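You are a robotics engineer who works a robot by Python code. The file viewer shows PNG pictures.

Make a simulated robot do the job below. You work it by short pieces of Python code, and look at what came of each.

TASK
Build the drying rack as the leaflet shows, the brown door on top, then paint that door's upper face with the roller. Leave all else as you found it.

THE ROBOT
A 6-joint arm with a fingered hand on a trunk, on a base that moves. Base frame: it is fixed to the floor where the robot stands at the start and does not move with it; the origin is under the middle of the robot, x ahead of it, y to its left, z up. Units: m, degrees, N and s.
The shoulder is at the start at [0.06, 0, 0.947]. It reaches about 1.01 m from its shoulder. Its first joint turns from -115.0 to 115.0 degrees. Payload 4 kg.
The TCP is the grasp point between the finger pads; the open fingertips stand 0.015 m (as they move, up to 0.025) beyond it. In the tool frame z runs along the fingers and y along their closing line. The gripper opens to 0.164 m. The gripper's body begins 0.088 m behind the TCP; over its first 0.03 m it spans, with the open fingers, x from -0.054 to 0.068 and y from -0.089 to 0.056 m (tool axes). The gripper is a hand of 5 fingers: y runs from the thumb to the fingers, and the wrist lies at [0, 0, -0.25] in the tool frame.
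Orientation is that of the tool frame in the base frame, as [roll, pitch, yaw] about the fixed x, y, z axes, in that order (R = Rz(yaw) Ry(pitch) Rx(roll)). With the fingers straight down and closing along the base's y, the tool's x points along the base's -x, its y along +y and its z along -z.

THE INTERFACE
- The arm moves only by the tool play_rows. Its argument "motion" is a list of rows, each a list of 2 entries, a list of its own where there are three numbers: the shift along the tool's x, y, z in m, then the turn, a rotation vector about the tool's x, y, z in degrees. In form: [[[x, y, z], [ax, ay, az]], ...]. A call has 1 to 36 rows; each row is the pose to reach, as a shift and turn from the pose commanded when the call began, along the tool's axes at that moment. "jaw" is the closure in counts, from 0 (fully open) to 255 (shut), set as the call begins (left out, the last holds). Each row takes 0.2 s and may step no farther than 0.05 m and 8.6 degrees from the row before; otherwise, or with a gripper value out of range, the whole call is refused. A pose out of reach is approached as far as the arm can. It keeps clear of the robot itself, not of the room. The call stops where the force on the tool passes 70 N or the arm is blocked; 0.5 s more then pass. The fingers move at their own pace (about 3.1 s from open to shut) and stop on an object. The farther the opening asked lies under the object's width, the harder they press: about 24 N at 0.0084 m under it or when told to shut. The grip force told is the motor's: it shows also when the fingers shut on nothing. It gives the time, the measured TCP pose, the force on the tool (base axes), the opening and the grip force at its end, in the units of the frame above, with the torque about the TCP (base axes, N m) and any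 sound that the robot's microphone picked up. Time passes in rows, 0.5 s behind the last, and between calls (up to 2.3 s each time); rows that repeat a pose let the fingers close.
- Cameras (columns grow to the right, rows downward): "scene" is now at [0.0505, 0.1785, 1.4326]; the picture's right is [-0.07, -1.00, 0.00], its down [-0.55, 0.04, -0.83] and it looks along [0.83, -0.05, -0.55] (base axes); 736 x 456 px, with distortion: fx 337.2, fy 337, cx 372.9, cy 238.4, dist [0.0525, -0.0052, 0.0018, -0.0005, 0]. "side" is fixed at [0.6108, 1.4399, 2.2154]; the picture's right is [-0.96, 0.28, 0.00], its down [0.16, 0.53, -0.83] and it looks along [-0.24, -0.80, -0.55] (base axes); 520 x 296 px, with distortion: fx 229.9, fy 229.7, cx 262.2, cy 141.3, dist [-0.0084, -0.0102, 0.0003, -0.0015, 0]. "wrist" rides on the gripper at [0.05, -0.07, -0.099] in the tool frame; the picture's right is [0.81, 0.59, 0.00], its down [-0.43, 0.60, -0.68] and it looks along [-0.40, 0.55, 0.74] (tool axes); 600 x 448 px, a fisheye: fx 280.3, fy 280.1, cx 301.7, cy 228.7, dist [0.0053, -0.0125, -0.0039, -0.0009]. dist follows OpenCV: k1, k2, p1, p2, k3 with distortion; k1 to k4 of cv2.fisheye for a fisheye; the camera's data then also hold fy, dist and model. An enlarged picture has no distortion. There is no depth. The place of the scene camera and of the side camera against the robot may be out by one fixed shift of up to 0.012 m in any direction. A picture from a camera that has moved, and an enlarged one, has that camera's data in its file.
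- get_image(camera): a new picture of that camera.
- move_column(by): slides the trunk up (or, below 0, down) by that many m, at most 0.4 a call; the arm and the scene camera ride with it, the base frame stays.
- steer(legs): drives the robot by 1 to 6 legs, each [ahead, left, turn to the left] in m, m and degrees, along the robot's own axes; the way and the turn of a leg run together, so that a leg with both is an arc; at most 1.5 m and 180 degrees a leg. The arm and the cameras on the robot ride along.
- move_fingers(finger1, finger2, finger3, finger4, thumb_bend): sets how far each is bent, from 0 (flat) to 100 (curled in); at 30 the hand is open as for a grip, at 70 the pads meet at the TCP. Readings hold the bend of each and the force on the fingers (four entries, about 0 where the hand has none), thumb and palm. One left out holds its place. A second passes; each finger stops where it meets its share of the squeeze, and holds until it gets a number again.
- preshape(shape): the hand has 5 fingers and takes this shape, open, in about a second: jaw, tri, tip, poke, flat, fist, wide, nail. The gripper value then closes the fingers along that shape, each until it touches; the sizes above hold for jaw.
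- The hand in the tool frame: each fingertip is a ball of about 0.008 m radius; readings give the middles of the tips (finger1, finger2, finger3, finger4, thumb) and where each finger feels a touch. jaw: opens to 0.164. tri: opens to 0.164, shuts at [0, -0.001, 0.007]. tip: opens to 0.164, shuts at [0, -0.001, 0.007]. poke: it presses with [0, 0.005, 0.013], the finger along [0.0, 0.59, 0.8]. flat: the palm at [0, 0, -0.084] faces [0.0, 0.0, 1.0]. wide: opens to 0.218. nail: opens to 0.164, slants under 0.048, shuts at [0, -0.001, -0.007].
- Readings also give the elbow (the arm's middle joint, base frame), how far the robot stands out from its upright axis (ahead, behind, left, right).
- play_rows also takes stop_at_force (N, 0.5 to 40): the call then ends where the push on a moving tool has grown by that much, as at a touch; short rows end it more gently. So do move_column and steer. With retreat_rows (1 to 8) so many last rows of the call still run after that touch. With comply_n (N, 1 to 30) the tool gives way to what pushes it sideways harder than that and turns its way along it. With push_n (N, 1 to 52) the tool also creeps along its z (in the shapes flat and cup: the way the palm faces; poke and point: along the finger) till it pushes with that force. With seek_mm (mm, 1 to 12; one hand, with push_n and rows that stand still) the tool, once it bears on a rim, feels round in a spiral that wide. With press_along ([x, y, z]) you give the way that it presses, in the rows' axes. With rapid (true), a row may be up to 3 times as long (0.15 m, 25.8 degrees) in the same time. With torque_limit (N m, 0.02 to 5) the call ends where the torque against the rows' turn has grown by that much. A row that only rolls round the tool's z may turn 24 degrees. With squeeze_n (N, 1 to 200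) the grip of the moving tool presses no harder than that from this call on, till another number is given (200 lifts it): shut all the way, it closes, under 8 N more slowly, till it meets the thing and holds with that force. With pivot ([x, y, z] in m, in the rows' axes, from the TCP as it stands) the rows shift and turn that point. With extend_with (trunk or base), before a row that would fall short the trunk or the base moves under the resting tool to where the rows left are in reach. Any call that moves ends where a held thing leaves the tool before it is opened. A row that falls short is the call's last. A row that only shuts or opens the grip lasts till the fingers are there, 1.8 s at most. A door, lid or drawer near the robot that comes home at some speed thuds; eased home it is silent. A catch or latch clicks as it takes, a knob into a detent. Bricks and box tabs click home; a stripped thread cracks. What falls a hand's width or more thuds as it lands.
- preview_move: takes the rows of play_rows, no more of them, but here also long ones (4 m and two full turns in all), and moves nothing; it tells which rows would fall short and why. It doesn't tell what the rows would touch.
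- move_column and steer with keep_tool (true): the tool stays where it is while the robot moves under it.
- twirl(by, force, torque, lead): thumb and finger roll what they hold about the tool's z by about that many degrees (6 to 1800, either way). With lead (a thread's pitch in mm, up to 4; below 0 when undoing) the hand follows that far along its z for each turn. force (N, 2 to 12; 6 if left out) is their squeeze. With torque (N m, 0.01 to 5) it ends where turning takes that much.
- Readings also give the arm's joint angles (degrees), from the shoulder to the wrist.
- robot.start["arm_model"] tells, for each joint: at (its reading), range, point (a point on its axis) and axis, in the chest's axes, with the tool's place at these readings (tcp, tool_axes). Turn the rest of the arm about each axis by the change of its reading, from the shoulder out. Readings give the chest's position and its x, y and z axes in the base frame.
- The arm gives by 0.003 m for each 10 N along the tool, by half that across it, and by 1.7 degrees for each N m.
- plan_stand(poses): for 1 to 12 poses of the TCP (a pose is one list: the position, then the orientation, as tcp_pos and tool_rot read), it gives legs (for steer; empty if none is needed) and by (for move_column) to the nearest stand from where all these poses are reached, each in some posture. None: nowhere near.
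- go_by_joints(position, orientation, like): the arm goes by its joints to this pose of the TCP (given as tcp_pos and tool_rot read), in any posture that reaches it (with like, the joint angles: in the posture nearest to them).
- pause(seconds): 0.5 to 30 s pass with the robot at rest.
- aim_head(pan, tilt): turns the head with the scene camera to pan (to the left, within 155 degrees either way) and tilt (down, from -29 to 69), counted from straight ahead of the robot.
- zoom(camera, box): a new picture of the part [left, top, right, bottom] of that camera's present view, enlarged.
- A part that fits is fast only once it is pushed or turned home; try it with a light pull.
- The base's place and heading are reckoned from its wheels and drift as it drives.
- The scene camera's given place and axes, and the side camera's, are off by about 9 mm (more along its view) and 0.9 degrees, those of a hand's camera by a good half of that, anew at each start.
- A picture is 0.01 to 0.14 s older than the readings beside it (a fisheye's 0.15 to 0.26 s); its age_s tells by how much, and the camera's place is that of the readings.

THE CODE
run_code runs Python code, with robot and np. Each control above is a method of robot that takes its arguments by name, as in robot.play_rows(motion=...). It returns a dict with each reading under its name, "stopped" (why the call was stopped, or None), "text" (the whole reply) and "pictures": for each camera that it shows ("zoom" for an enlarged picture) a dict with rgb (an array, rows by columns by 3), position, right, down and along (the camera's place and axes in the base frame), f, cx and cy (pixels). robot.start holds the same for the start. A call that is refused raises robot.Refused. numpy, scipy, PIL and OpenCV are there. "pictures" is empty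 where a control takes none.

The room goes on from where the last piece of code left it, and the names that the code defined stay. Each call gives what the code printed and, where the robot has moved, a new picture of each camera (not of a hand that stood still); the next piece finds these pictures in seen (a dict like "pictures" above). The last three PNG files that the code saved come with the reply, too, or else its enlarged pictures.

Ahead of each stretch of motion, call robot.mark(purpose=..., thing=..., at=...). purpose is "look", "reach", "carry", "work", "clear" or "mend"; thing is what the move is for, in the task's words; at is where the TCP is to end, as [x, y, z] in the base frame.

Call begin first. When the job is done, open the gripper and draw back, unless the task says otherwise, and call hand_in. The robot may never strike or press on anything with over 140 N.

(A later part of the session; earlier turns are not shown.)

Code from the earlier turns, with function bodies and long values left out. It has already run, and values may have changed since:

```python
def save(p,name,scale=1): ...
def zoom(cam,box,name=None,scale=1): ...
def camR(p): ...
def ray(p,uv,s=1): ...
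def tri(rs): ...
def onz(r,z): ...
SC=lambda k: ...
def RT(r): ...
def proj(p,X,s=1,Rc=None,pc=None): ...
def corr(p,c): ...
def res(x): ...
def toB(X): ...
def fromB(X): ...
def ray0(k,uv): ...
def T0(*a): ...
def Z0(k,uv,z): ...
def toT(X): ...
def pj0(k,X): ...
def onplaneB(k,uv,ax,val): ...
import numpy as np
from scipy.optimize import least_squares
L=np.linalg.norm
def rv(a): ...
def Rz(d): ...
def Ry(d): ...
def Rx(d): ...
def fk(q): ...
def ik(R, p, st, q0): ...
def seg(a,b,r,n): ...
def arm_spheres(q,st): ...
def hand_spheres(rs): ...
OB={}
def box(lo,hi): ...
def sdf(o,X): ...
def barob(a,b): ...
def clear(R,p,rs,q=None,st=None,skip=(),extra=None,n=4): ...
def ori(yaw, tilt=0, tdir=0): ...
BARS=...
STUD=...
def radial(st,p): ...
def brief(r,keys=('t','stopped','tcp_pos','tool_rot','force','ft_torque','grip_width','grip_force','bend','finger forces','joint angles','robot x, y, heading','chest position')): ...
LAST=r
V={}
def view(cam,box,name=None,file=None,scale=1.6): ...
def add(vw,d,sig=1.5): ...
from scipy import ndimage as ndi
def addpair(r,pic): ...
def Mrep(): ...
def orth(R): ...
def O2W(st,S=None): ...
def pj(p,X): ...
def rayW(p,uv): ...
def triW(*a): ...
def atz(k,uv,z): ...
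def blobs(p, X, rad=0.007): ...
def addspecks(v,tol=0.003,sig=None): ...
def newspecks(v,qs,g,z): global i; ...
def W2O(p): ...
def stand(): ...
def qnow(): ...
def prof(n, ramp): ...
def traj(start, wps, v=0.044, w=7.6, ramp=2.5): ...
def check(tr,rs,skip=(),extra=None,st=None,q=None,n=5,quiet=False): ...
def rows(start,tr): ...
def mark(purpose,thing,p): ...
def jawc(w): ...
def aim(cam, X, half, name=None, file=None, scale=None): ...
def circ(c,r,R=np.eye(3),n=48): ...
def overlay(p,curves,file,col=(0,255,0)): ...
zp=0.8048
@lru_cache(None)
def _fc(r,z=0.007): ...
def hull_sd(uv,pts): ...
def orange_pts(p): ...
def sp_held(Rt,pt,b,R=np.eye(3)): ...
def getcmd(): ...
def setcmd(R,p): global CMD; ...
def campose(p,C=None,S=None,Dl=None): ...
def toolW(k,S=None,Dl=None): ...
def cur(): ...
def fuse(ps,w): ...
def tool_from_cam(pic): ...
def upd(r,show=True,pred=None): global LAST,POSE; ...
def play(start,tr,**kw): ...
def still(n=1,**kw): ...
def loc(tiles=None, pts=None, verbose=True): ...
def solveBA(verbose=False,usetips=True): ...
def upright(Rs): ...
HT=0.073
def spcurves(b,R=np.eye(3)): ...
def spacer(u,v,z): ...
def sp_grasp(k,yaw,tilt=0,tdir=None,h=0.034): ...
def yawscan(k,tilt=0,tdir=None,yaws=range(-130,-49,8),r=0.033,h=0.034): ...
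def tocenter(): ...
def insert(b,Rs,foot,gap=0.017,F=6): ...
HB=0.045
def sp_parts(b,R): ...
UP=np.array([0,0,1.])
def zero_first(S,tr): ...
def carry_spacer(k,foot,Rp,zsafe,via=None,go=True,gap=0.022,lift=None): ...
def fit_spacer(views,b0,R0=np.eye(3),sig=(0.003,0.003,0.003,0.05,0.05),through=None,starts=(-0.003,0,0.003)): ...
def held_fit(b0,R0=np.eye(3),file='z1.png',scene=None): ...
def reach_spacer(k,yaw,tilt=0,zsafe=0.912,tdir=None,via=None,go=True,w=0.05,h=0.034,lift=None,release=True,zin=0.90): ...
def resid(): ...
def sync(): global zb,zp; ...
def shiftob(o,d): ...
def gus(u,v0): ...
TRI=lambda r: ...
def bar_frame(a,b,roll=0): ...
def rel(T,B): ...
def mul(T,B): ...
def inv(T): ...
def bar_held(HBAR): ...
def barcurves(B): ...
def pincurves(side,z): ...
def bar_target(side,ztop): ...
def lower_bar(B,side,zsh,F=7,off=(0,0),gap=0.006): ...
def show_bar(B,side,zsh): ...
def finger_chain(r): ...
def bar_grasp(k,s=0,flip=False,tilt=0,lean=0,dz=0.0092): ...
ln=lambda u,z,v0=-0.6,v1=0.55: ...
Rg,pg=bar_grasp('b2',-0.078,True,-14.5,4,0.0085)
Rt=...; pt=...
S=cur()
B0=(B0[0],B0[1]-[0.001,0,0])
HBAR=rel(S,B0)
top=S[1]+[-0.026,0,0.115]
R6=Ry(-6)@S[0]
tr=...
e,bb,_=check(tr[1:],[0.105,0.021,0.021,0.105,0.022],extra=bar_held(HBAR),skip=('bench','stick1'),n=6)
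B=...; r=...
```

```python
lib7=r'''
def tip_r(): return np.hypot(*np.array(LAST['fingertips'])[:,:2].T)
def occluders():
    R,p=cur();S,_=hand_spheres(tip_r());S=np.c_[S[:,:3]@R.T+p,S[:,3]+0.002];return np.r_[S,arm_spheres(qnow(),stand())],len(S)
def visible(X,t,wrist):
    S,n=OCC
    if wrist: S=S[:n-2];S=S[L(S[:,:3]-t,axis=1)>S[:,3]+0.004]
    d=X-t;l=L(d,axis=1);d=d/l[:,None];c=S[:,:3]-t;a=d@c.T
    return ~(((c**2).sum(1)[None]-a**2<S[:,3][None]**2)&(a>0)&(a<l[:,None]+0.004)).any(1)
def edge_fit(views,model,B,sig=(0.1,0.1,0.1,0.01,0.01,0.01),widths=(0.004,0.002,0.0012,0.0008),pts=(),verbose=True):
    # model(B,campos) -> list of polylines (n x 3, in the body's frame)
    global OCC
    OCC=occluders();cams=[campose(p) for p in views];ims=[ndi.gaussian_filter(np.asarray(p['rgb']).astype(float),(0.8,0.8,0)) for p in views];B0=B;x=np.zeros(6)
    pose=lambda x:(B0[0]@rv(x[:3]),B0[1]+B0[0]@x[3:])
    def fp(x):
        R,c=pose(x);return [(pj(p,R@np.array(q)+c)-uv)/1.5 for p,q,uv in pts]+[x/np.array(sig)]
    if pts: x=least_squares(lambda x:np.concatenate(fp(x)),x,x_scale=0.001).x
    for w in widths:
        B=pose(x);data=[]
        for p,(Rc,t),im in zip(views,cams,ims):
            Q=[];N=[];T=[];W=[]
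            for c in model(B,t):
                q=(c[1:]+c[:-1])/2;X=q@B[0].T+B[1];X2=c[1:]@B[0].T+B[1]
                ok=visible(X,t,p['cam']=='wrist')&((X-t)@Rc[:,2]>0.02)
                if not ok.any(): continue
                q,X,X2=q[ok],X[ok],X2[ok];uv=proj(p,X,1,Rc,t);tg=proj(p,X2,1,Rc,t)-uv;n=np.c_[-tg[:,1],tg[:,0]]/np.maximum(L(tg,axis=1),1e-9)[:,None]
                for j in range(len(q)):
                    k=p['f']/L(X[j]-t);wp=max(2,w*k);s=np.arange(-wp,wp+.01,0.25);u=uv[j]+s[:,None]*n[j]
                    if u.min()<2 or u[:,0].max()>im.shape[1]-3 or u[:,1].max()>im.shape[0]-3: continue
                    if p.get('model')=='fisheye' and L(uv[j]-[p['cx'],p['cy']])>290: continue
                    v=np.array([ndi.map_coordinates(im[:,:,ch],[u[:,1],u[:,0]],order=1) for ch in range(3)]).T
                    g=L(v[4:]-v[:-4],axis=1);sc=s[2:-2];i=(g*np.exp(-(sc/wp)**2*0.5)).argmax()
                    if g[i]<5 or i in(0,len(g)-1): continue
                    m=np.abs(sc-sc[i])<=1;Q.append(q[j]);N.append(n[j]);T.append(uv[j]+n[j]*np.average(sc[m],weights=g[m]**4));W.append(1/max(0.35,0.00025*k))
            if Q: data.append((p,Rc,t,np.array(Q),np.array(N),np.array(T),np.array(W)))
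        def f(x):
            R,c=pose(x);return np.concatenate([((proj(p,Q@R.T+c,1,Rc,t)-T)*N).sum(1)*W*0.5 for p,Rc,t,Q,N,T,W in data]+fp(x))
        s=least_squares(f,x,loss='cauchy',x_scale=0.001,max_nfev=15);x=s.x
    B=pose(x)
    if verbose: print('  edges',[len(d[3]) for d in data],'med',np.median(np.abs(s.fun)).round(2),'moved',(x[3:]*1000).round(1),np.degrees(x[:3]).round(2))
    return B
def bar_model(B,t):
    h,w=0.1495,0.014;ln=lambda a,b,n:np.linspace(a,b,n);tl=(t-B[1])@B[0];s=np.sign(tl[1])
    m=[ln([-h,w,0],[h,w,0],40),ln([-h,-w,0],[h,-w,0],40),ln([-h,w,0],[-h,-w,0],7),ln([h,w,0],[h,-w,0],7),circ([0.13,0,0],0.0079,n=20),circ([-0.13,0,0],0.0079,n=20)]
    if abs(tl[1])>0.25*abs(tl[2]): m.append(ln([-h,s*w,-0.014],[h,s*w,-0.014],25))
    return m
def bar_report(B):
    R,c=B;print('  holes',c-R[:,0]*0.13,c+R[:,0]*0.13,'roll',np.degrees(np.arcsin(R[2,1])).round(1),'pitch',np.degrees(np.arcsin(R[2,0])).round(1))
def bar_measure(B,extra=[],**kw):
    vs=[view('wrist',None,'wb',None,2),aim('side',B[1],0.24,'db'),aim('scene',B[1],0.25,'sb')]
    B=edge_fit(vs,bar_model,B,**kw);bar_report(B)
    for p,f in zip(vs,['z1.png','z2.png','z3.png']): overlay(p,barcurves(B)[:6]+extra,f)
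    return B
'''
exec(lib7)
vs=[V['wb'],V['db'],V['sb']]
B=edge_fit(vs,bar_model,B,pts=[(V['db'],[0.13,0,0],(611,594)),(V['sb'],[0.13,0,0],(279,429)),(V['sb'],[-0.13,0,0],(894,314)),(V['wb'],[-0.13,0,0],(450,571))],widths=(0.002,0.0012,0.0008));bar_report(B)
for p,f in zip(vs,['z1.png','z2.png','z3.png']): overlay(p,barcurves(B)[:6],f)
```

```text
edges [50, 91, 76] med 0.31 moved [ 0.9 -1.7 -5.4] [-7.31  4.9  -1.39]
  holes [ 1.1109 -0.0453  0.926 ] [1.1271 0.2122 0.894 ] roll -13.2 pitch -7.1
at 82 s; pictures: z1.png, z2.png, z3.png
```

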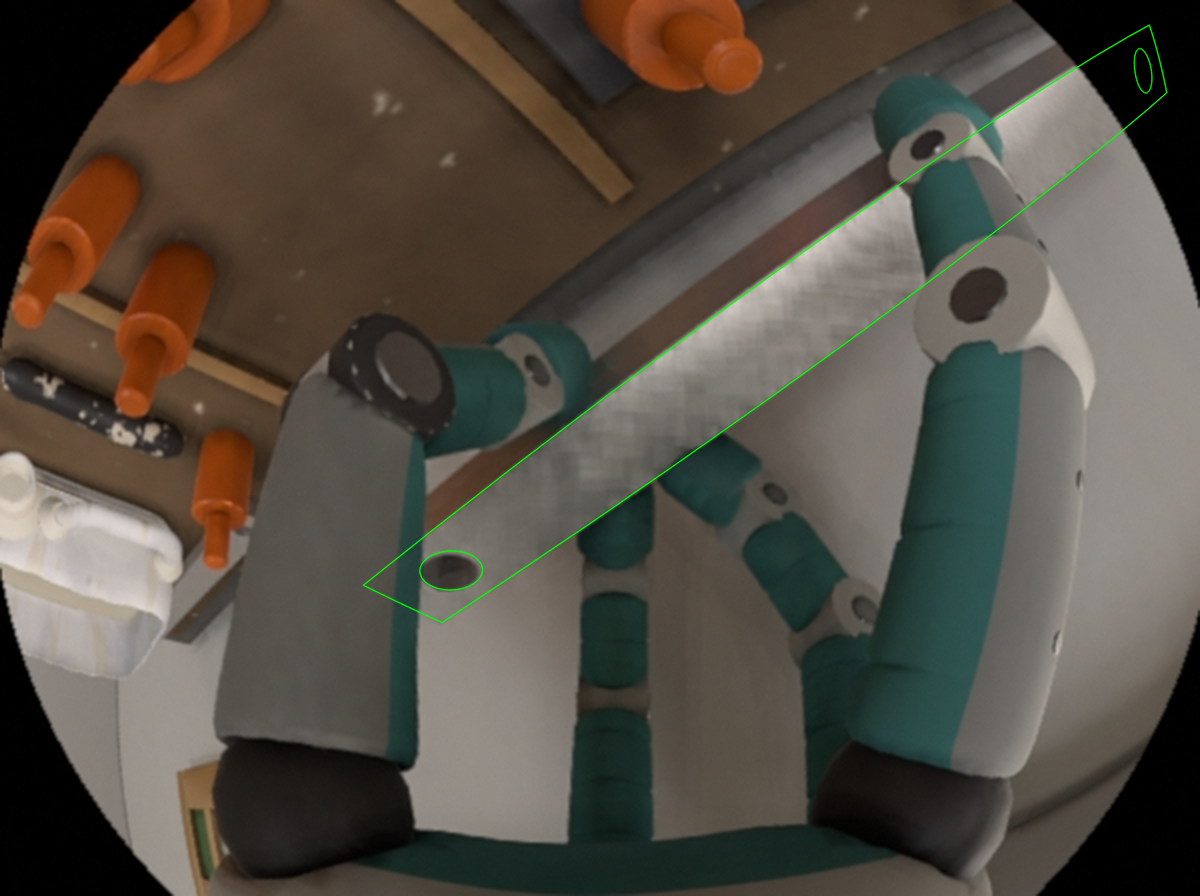

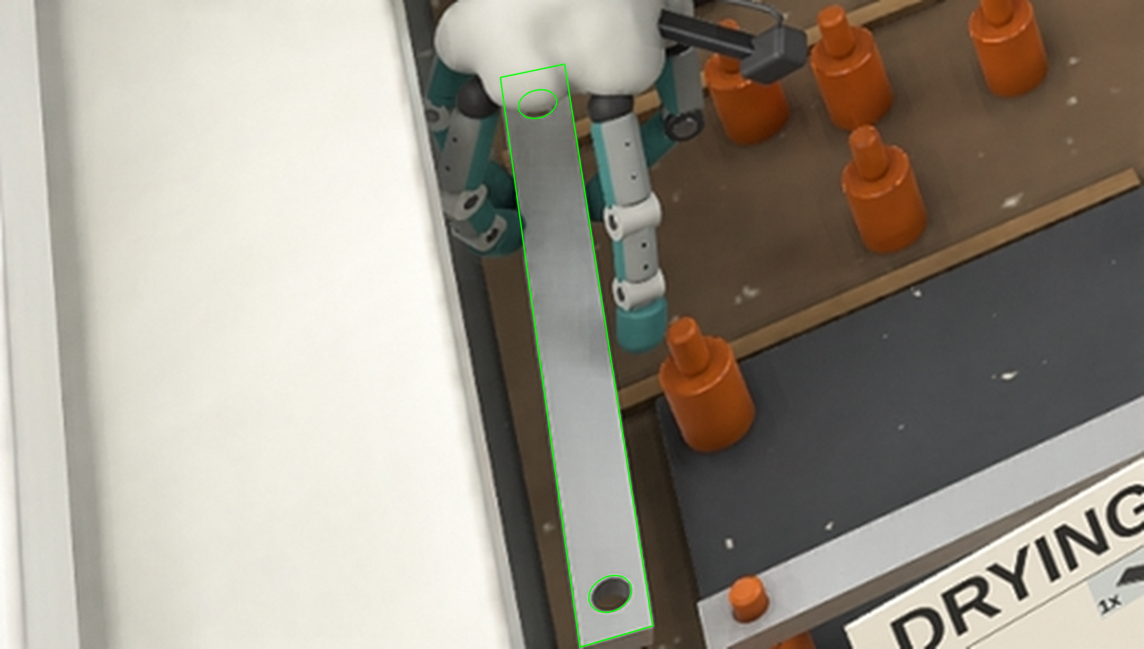

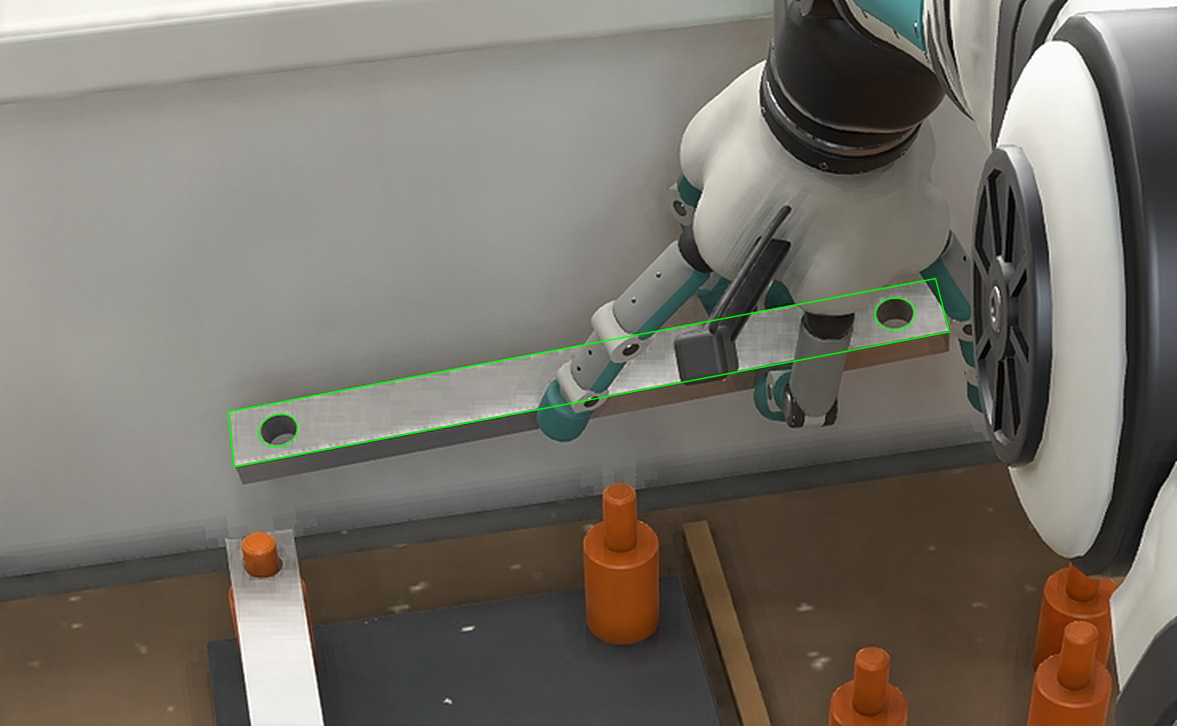

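```python
S=cur();HBAR=rel(S,B)
def bar_target(side,ztop,rev=False):
    a,b=np.r_[STUD['n'+side],ztop],np.r_[STUD['f'+side],ztop]
    return bar_frame(b,a) if rev else bar_frame(a,b)
def lower_bar(B,side,zsh,F=7,off=(0,0),gap=0.006):
    S=cur();H=rel(S,B);Bt=bar_target(side,zsh+0.014,B[0][0,0]<0);T=mul((Bt[0],Bt[1]+np.r_[off,0]),inv(H));h=HT-HB+gap
    tr=traj(S,[(T[0],T[1]+UP*h,0,0.005)],w=1.2,ramp=1)+[(T[0],T[1]+UP*d) for d in np.r_[np.arange(h-0.004,0.002,-0.0048),0,-0.002,-0.004]]
    r=play(S,tr,stop_at_force=F);loc();print('   above seat',((cur()[1]-T[1])*1000).round(1));return mul(cur(),H)
Th=mul(bar_target('r',zp+HT+0.014+0.014,True),inv(HBAR));print(Th)
Rl=Rx(7)@S[0]
tr=traj(S,[(Rz(4)@Rl,S[1]+[-0.022,0.003,0.006],0.01,0.02),(Th[0],Th[1]+UP*0.012,0.02,0.03),(Th[0],Th[1],0,0.02)],w=6.5)
e,bb,_=check(tr,[0.093,0.021,0.021,0.093,0.022],extra=bar_held(HBAR),n=6)
if e<0.5 and bb[0][0]>0.005:
    r=play(S,tr);loc();B=bar_measure(mul(cur(),HBAR),pincurves('r',zp+HT))
```

```text
(array([[-0.9801,  0.0139, -0.1982],
       [-0.0109,  0.9923,  0.1231],
       [ 0.1984,  0.1228, -0.9724]]), array([1.0282, 0.0794, 0.9056]))
19 rows; ik err 6.6 qmin [  0.  54.  42.   7.  44. -92.] qmax [  8.  65.  64.  21.  81. -11.] dq 6.0 
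   [(0.0117, 'sill', 'body', 0), (0.0131, 'nr1', 'held', 18), (0.0135, 'fr1', 'held', 18), (0.0222, 'fl1', 'held', 1), (0.0233, 'bl1', 'held', 0), (0.0478, 'wall', 'f3', 0)]
at 82 s; pictures: none, as the robot has not moved
```

```python
Th=mul(bar_target('r',zp+HT+0.014+0.014,False),inv(HBAR));print(Th)
tr=traj(S,[(Rl,S[1]+[-0.04,0.003,0.006],0.018,0.02),(Th[0],Th[1]+UP*0.012,0.02,0.03),(Th[0],Th[1],0,0.02)],w=6.5)
e,bb,_=check(tr,[0.093,0.021,0.021,0.093,0.022],extra=bar_held(HBAR),n=6)
if e<0.5 and bb[0][0]>0.005:
    mark('carry','bar',Th[1]-UP*0.042)
    r=play(S,tr);loc();B=bar_measure(mul(cur(),HBAR),pincurves('r',zp+HT))
```

```text
(array([[ 0.9801, -0.0139,  0.1982],
       [ 0.0109, -0.9923, -0.1231],
       [ 0.1984,  0.1228, -0.9724]]), array([0.8711, 0.0752, 0.9056]))
19 rows; ik err 0.0 qmin [ -6.  26.  61. -16.  28. -15.] qmax [  7.  56. 112.  18.  44. 109.] dq 11.0 
   [(0.0025, 'nr1', 't4', 14), (0.0123, 'sill', 'body', 0), (0.0135, 'fr1', 'held', 18), (0.0207, 'fl1', 'held', 1), (0.023, 'bl1', 'held', 0), (0.0336, 'F', 't4', 6)]
at 82 s; pictures: none, as the robot has not moved
```

```python
tr=traj(S,[(Rl,S[1]+[-0.04,0.003,0.008],0.018,0.02),(Th[0],Th[1]+UP*0.026,0.008,0.03),(Th[0],Th[1],0,0.02)],w=6.5)
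e,bb,_=check(tr,[0.093,0.021,0.021,0.093,0.022],extra=bar_held(HBAR),n=6)
print([clear(Th[0],Th[1]-UP*d,[0.093,0.03,0.03,r4,0.03],n=2) for d in (0.02,0.042) for r4 in (0.093,0.118)])
if e<0.5 and bb[0][0]>0.005:
    mark('carry','bar',Th[1]-UP*0.042)
    r=play(S,tr);loc();B=bar_measure(mul(cur(),HBAR),pincurves('r',zp+HT))
```

```text
21 rows; ik err 0.0 qmin [ -6.  24.  61. -16.  29. -15.] qmax [  7.  56. 112.  18.  44. 109.] dq 10.0 
   [(0.0121, 'sill', 'body', 0), (0.0131, 'nr1', 'held', 20), (0.0135, 'fr1', 'held', 20), (0.0213, 'fl1', 'held', 1), (0.0231, 'bl1', 'held', 0), (0.0374, 'F', 't4', 6)]
[[(0.019, 'nr1', 't4'), (0.0463, 'plate', 't4')], [(0.029, 'nr1', 't3'), (0.0609, 'plate', 't5')], [(0.0173, 'nr1', 't4'), (0.0249, 'plate', 't4')], [(0.0211, 'nr1', 't3'), (0.0389, 'plate', 't5')]]
t 86.8 stop None p [0.874  0.0743 0.9046] F [-0.3 -0.  -1.1] M [-0.04  0.09 -0.04] w 0.0303 gf 24.3 bend [27.0, 65.0, 65.0, 27.0, 62.0] ff [0.0, 12.6, 13.6, 0.1, 26.0, 0.0] q [ -5.7  27.3 111.2 -14.9  31.5 107.4] chest z 1.1308
   read-pred [-0.6 -0.4  0.3] [0.06 0.12 0.2 ]
   >> ['touch: [-, [0.0118, 0.0111, 0.0058], [-0.0132, 0.0106, 0.0045], -, [0.0012, -0.0179, 0.0062]]']
   off target [ 0.8 -1.  -0.3]
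   loc 12 specks rms 1.15 delta [-1.2  1.1 -0. ] [0.13 0.09 0.04] sd [0.2 0.4 0.4] p [0.8727 0.0754 0.9046]
  edges [51, 115, 27] med 0.31 moved [ 1.1 -1.2 -4.7] [-1.3   3.46 -1.11]
  holes [0.8227 0.0781 0.9081] [1.0822 0.0754 0.8921] roll -0.9 pitch -3.5
at 87 s; pictures: scene, wrist, side, z1.png, z2.png, z3.png
```

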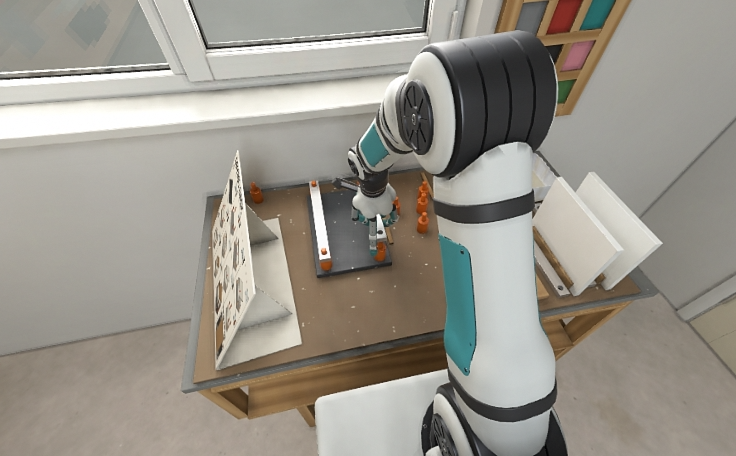

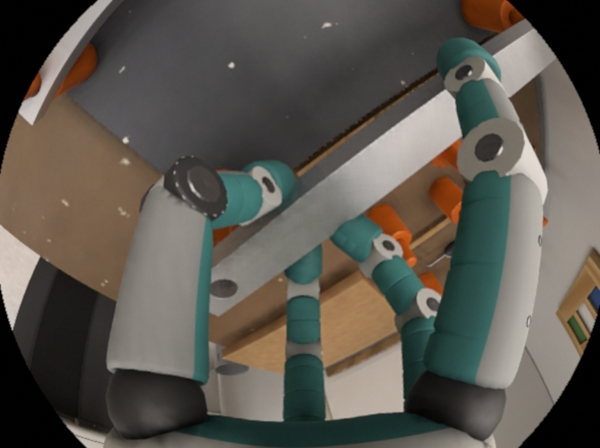

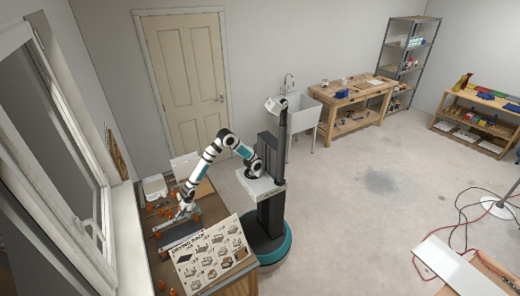

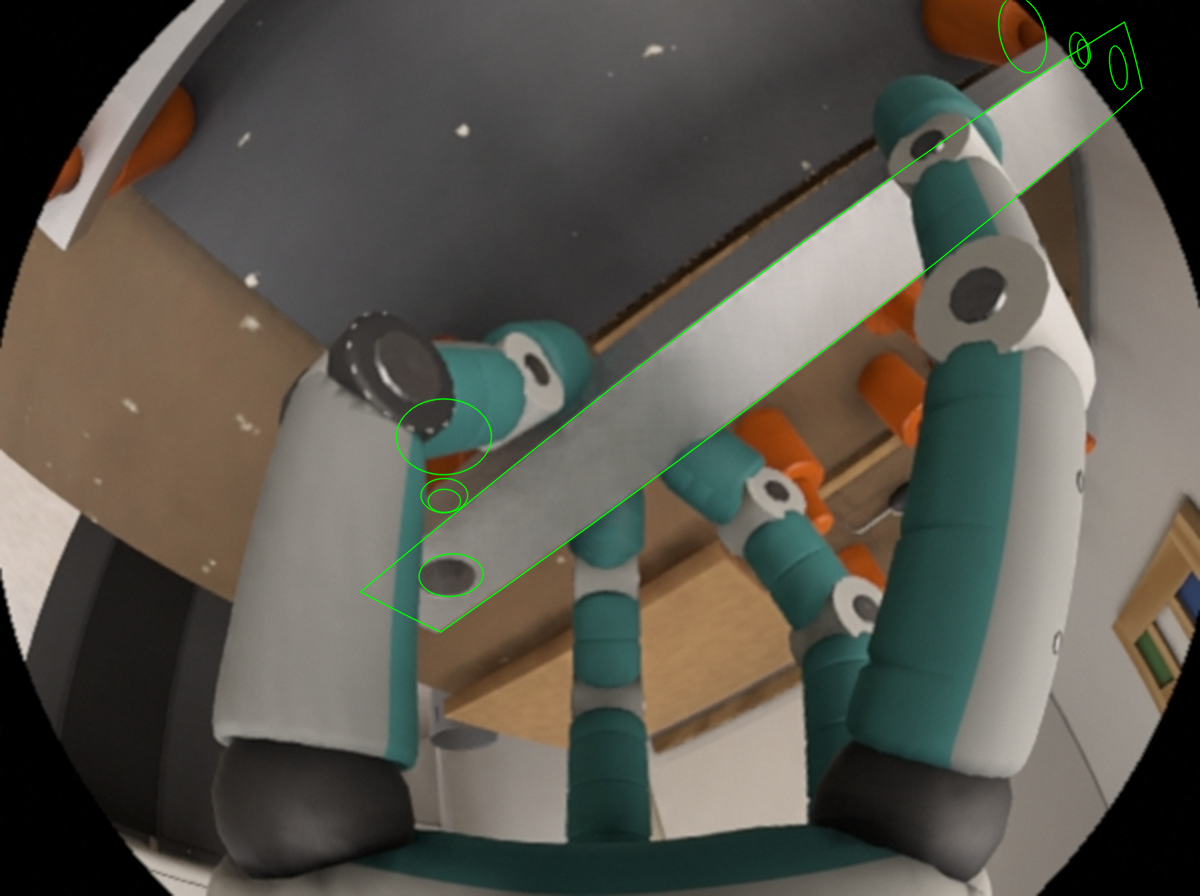

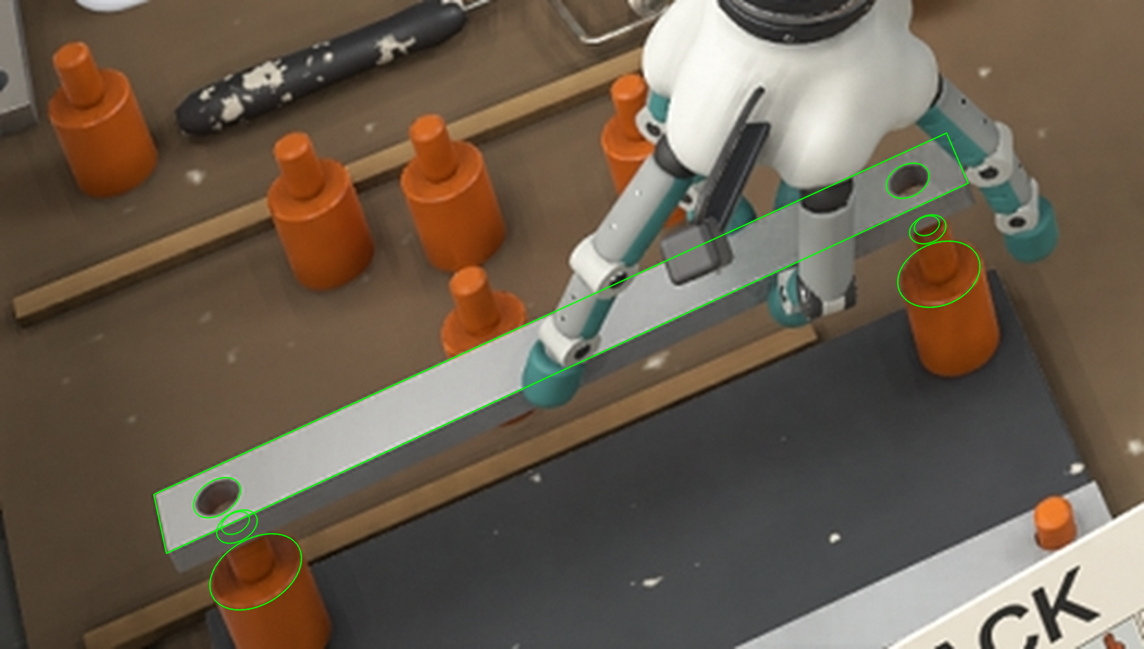

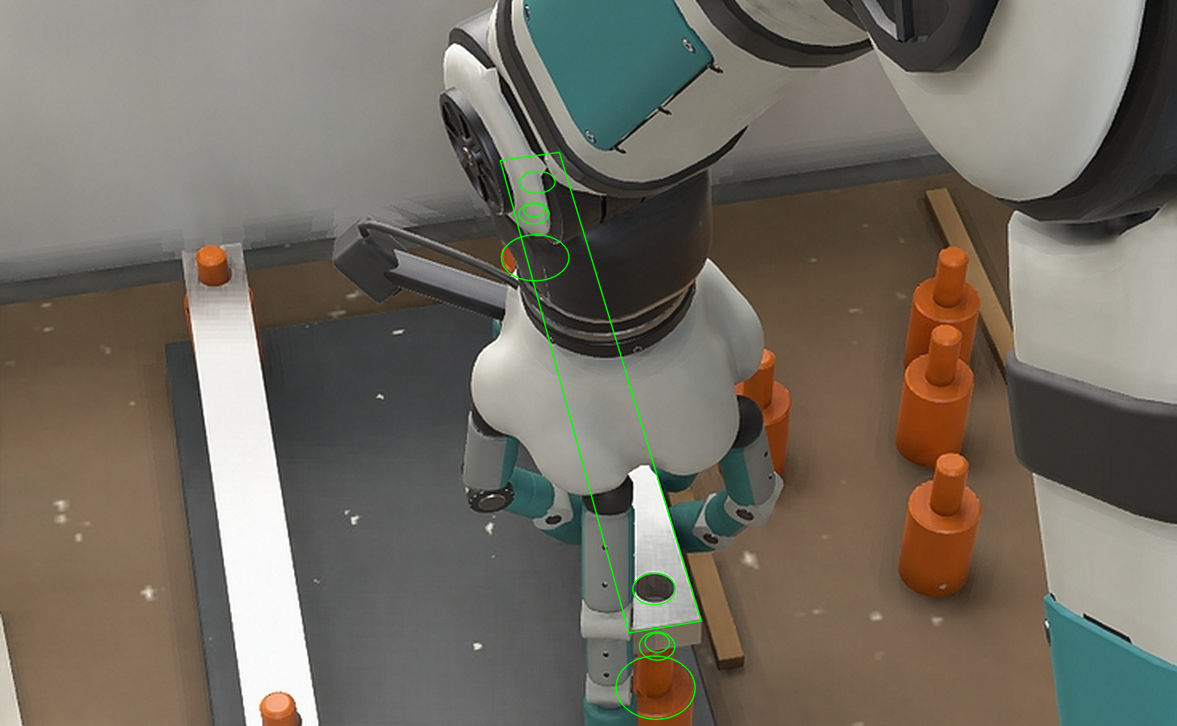

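```python
B=lower_bar((B[0]@Ry(0.8),B[1]-UP*0.001),'r',zp+HB,gap=0.005);B=bar_measure(B,pincurves('r',zp+HT))
```

```text
t 89.8 stop stopped in row 12: the force on the tool changed by as much as was asked; the commanded pose now lies on the row's line, as far along as the tool got p [0.8714 0.0746 0.8715] F [-0.7 -0.3 -0.5] M [ 0.01 -0.02  0.  ] w 0.031 gf 24.1 bend [27.0, 65.0, 64.0, 27.0, 62.0] ff [0.0, 14.4, 12.9, 0.1, 27.3, 0.0] q [ -5.6  29.  115.8 -20.8  20.8 113.5] chest z 1.1307
   >> ['touch: [-, [0.0124, 0.0119, 0.0055], [-0.0135, 0.0113, 0.0044], -, [0.0008, -0.0166, 0.0053]]', "stopped in row 12: the force on the tool changed by as much as was asked; the commanded pose now lies on the row's line, as far along as the tool got"]
   off target [ 1.6 -0.2 12.1]
   loc 10 specks rms 1.33 delta [-1.8 -0.1  0.3] [ 0.   -0.09  0.  ] sd [0.2 0.2 0.2] p [0.8696 0.0745 0.8718]
   above seat [-0.2 -0.3  8.4]
  edges [18, 66, 21] med 0.42 moved [-1.9  3.7  2.5] [-6.48 -2.65  1.67]
  holes [0.8178 0.0762 0.8688] [1.0773 0.0851 0.8817] roll -6.8 pitch 2.9
at 90 s; pictures: scene, wrist, side, z1.png, z2.png, z3.png
```

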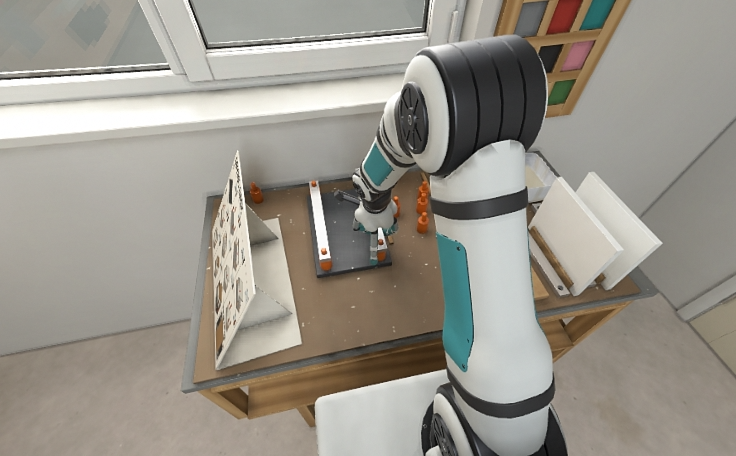

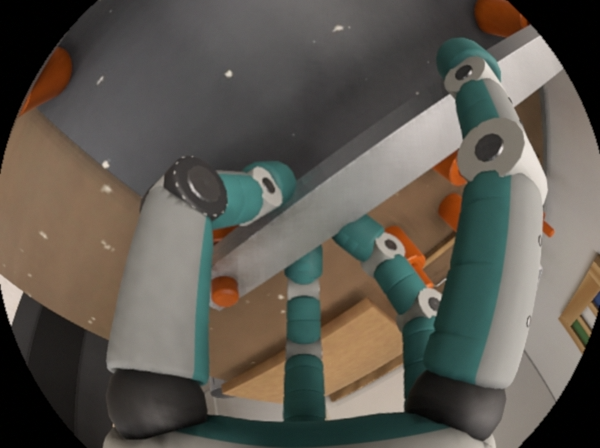

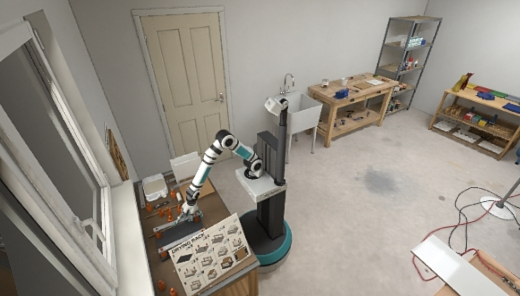

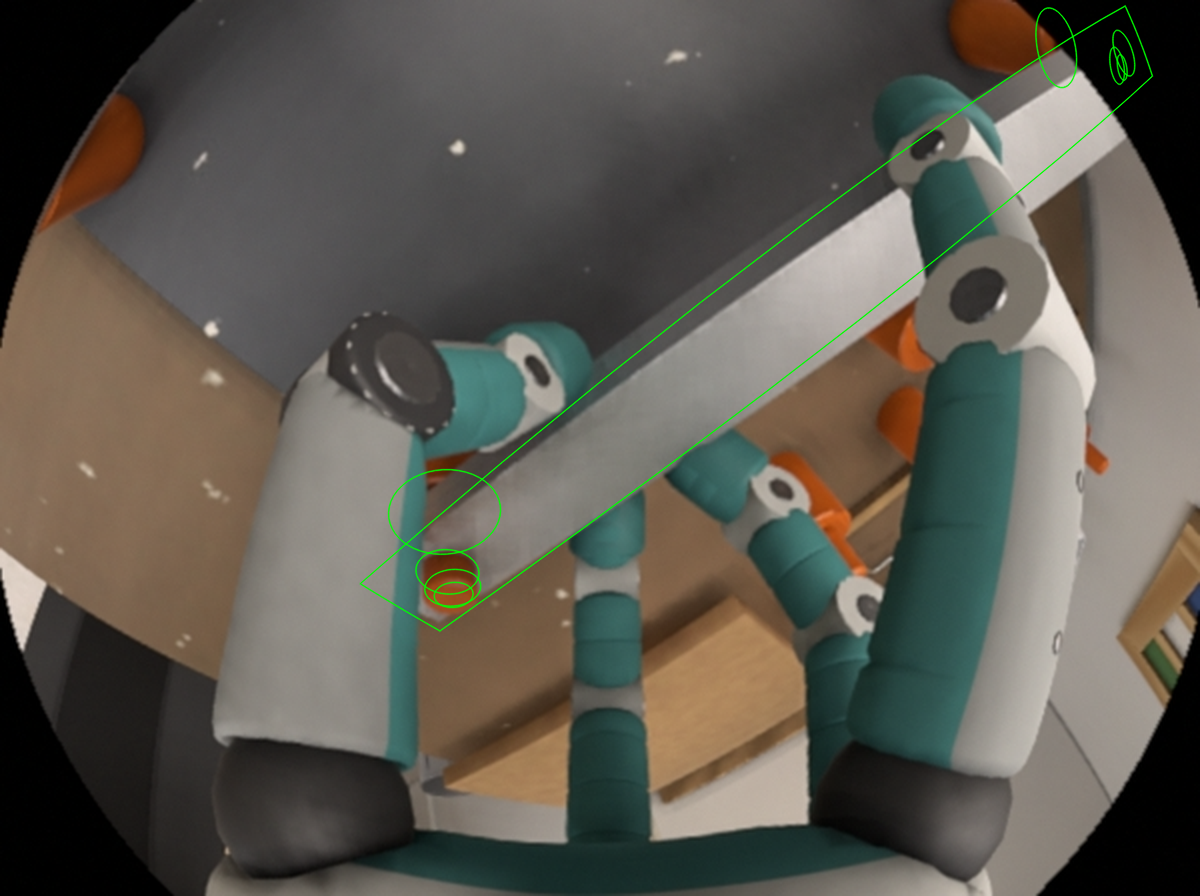

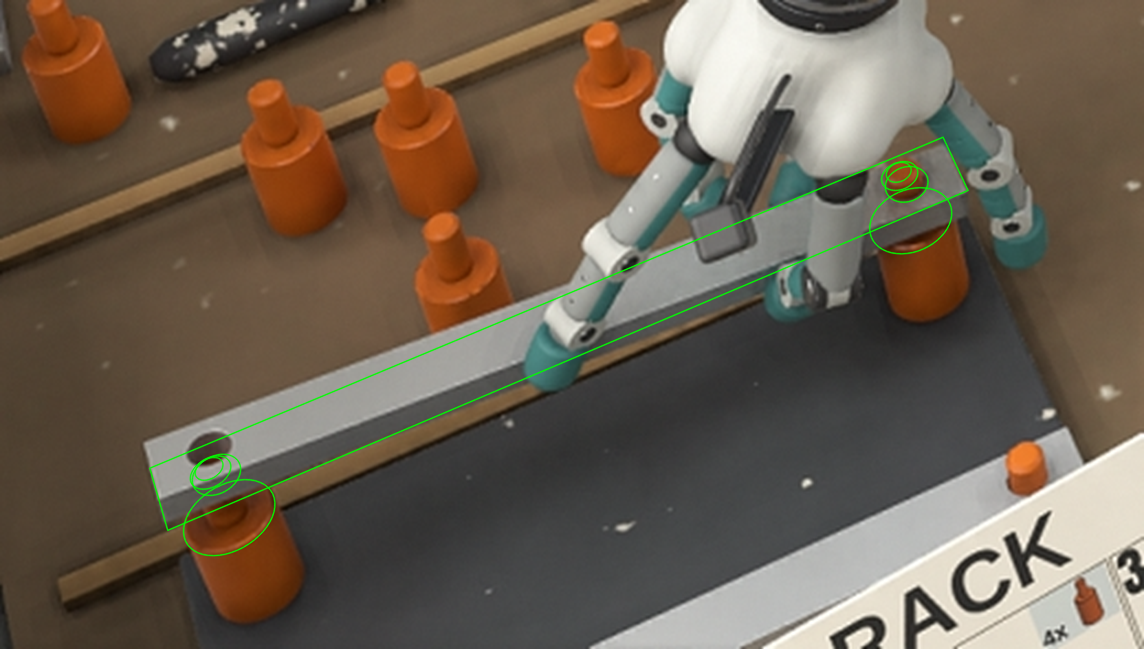

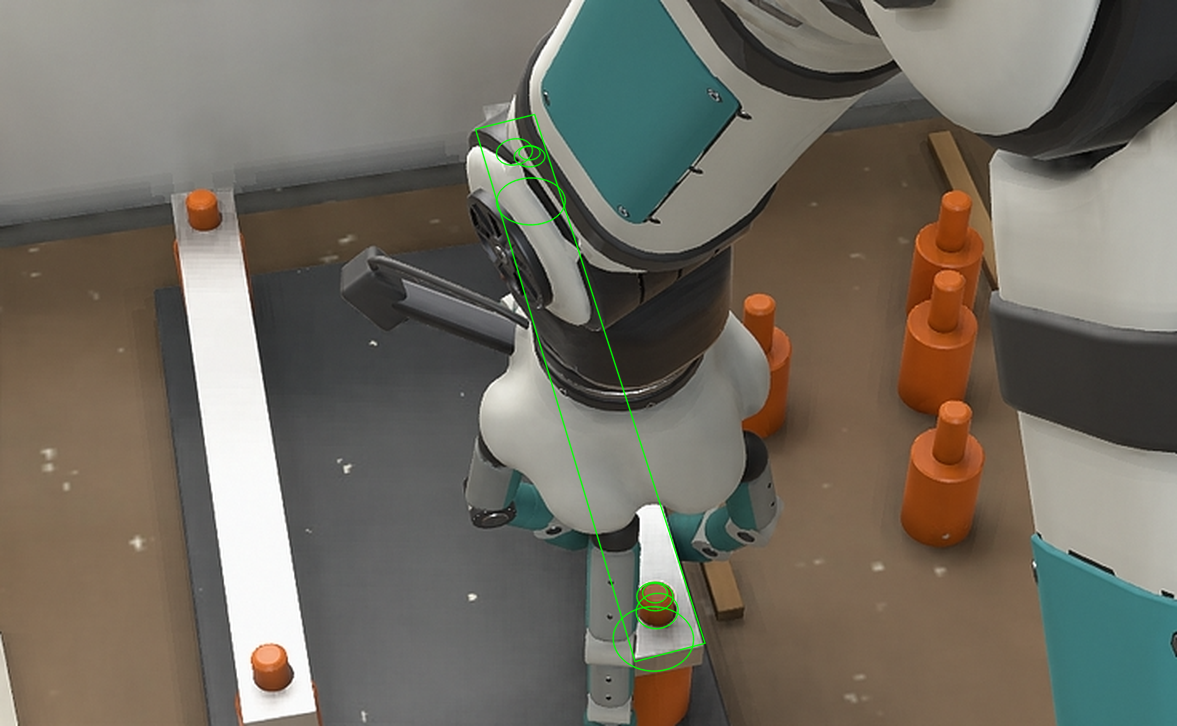

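```python
vs=[V['wb'],V['db'],V['sb']]
B0=bar_frame([0.8185,0.0765,0.8688],[1.0775,0.076,0.891])
B=edge_fit(vs,bar_model,B0,pts=[(V['db'],[0.13,0,0],(209,448)),(V['db'],[0.1495,-0.014,0],(144,442)),(V['db'],[0.1495,0.014,0],(161,498))],widths=(0.002,0.0012,0.0008));bar_report(B)
print('bottom of far hole',B[1]+B[0]@[0.13,0,-0.014],'pin',STUD['fr'],zp+HT)
p=aim('side',[1.08,0.077,0.87],0.12);overlay(p,barcurves(B)[:6]+spcurves(np.r_[STUD['fr'],zp]),'z1.png');save(p,'z2.png',2.2)
overlay(V['wb'],barcurves(B)[:6],'z3.png')
```

```text
edges [29, 94, 14] med 0.52 moved [-0.7  0.7 -1.1] [-0.06 -1.29  2.39]
  holes [0.8183 0.0718 0.8648] [1.0766 0.0821 0.8928] roll -0.3 pitch 6.2
bottom of far hole [1.0781 0.0821 0.8789] pin [1.0796 0.0778] 0.8779483833499641
at 90 s; pictures: z1.png, z2.png, z3.png
```

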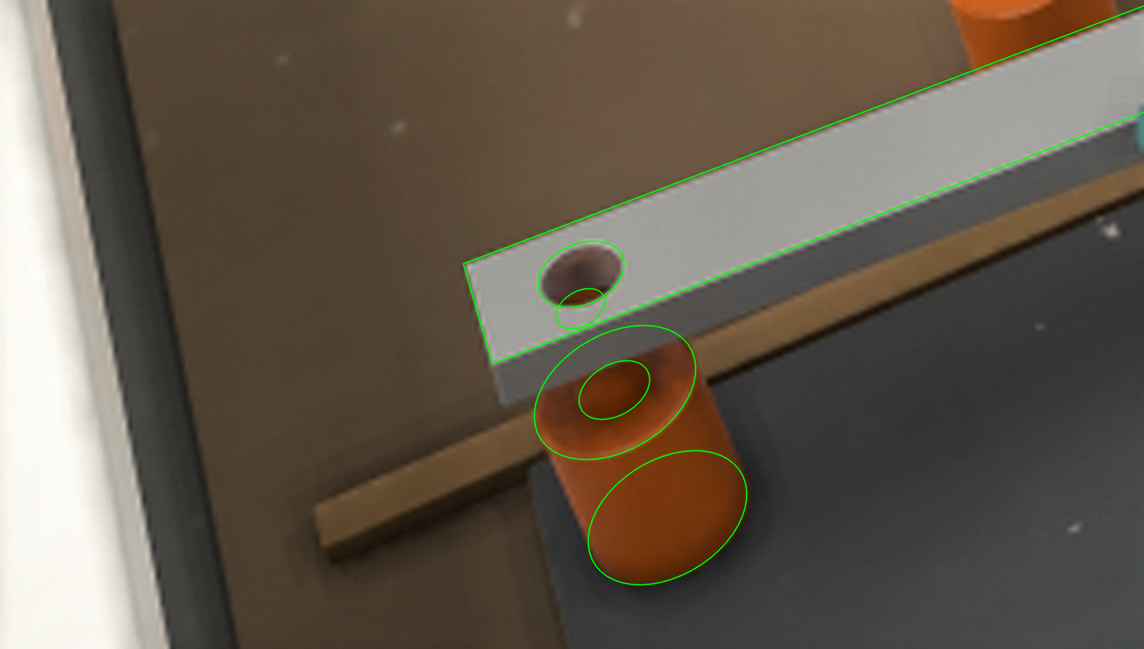

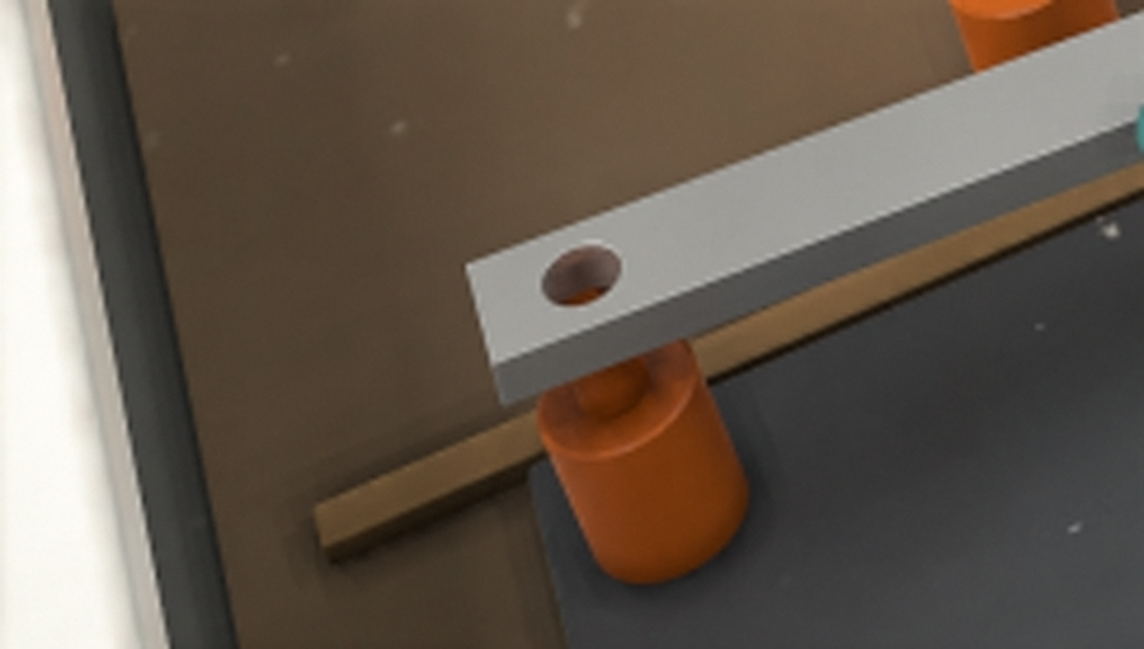

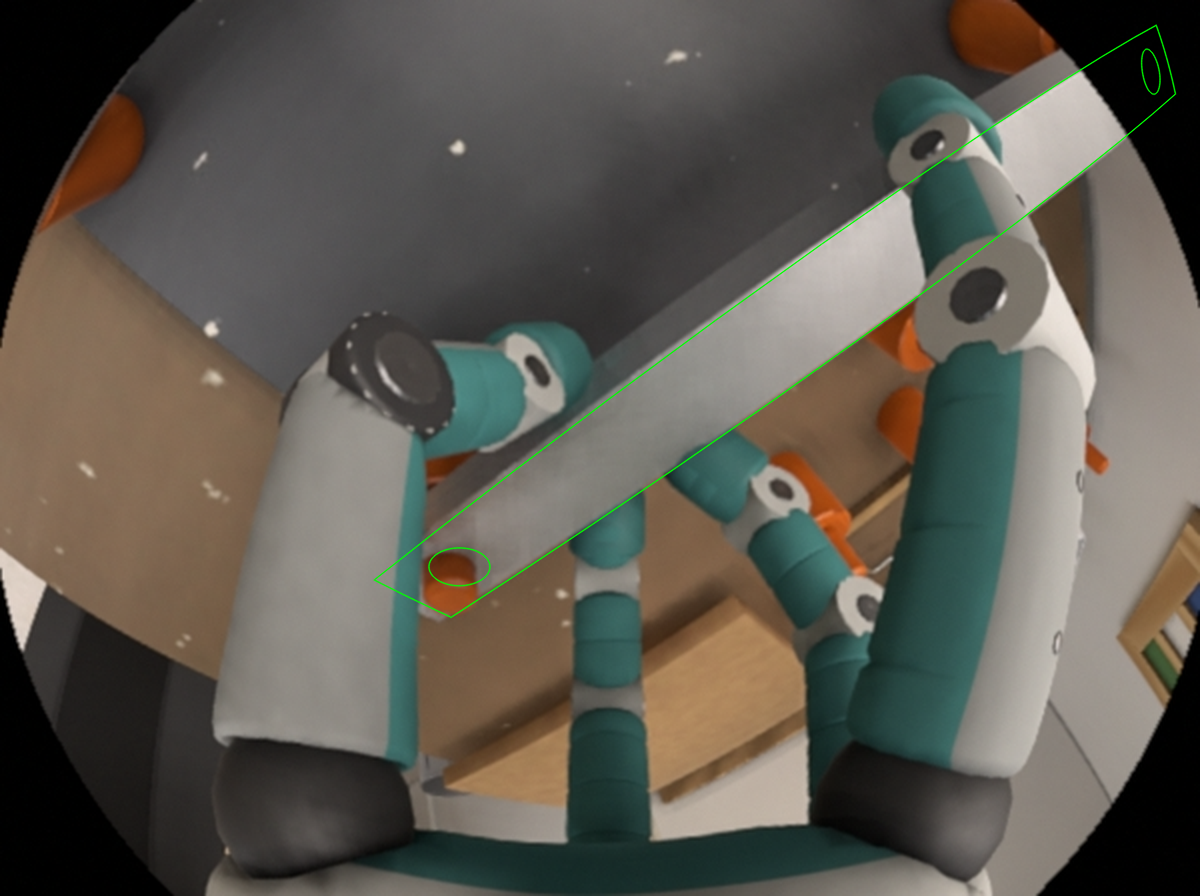

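```python
ps=aim('scene',[1.09,0.09,0.885],0.1,None,'z1.png')
print(triW(('sb',(484,106)),('db',(161,498))))
```

```text
(array([1.0956, 0.0954, 0.8943]), array([0.0007, 0.0007]))
at 90 s; pictures: z1.png
```

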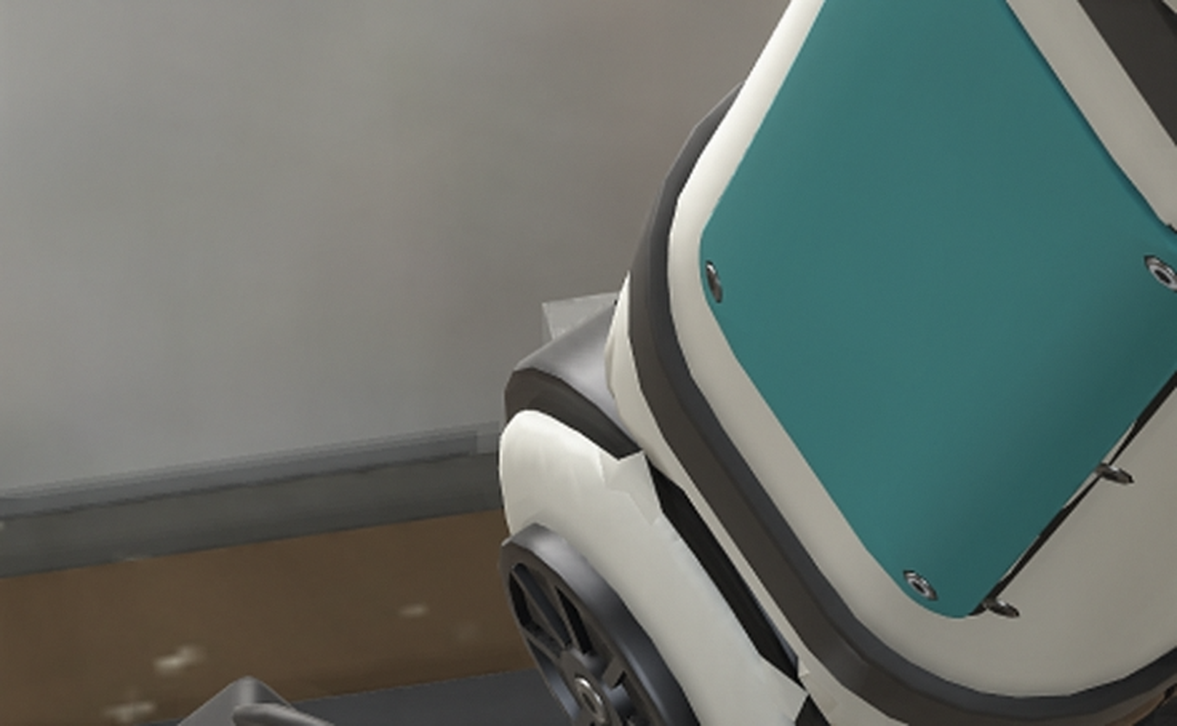

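```python
c,e=triW((ps,(541,303)),('db',(161,498)));print(c,e)
B0=bar_frame([0.8190,0.0769,0.8688],[1.0775,0.081,0.892])
B=edge_fit(vs,bar_model,B0,pts=[(V['db'],[0.13,0,0],(209,448)),(ps,[0.1495,0.014,0],(541,303)),(V['db'],[0.1495,0.014,0],(161,498))],widths=(0.0012,0.0008),sig=(0.03,0.03,0.01,0.001,0.001,0.002));bar_report(B)
print('bottom of far hole',B[1]+B[0]@[0.13,0,-0.014],'pin',STUD['fr'],zp+HT)
overlay(V['wb'],barcurves(B)[:6],'z1.png');overlay(V['sb'],barcurves(B)[:6],'z2.png')
```

```text
[1.0954 0.0959 0.8945] [0.0004 0.0004]
  edges [54, 110, 22] med 0.34 moved [-0.9 -0.   0.1] [-0.19 -0.11  0.22]
  holes [0.8179 0.0763 0.8686] [1.0768 0.0815 0.8923] roll -0.2 pitch 5.2
bottom of far hole [1.0781 0.0814 0.8784] pin [1.0796 0.0778] 0.8779483833499641
at 90 s; pictures: z1.png, z2.png
```

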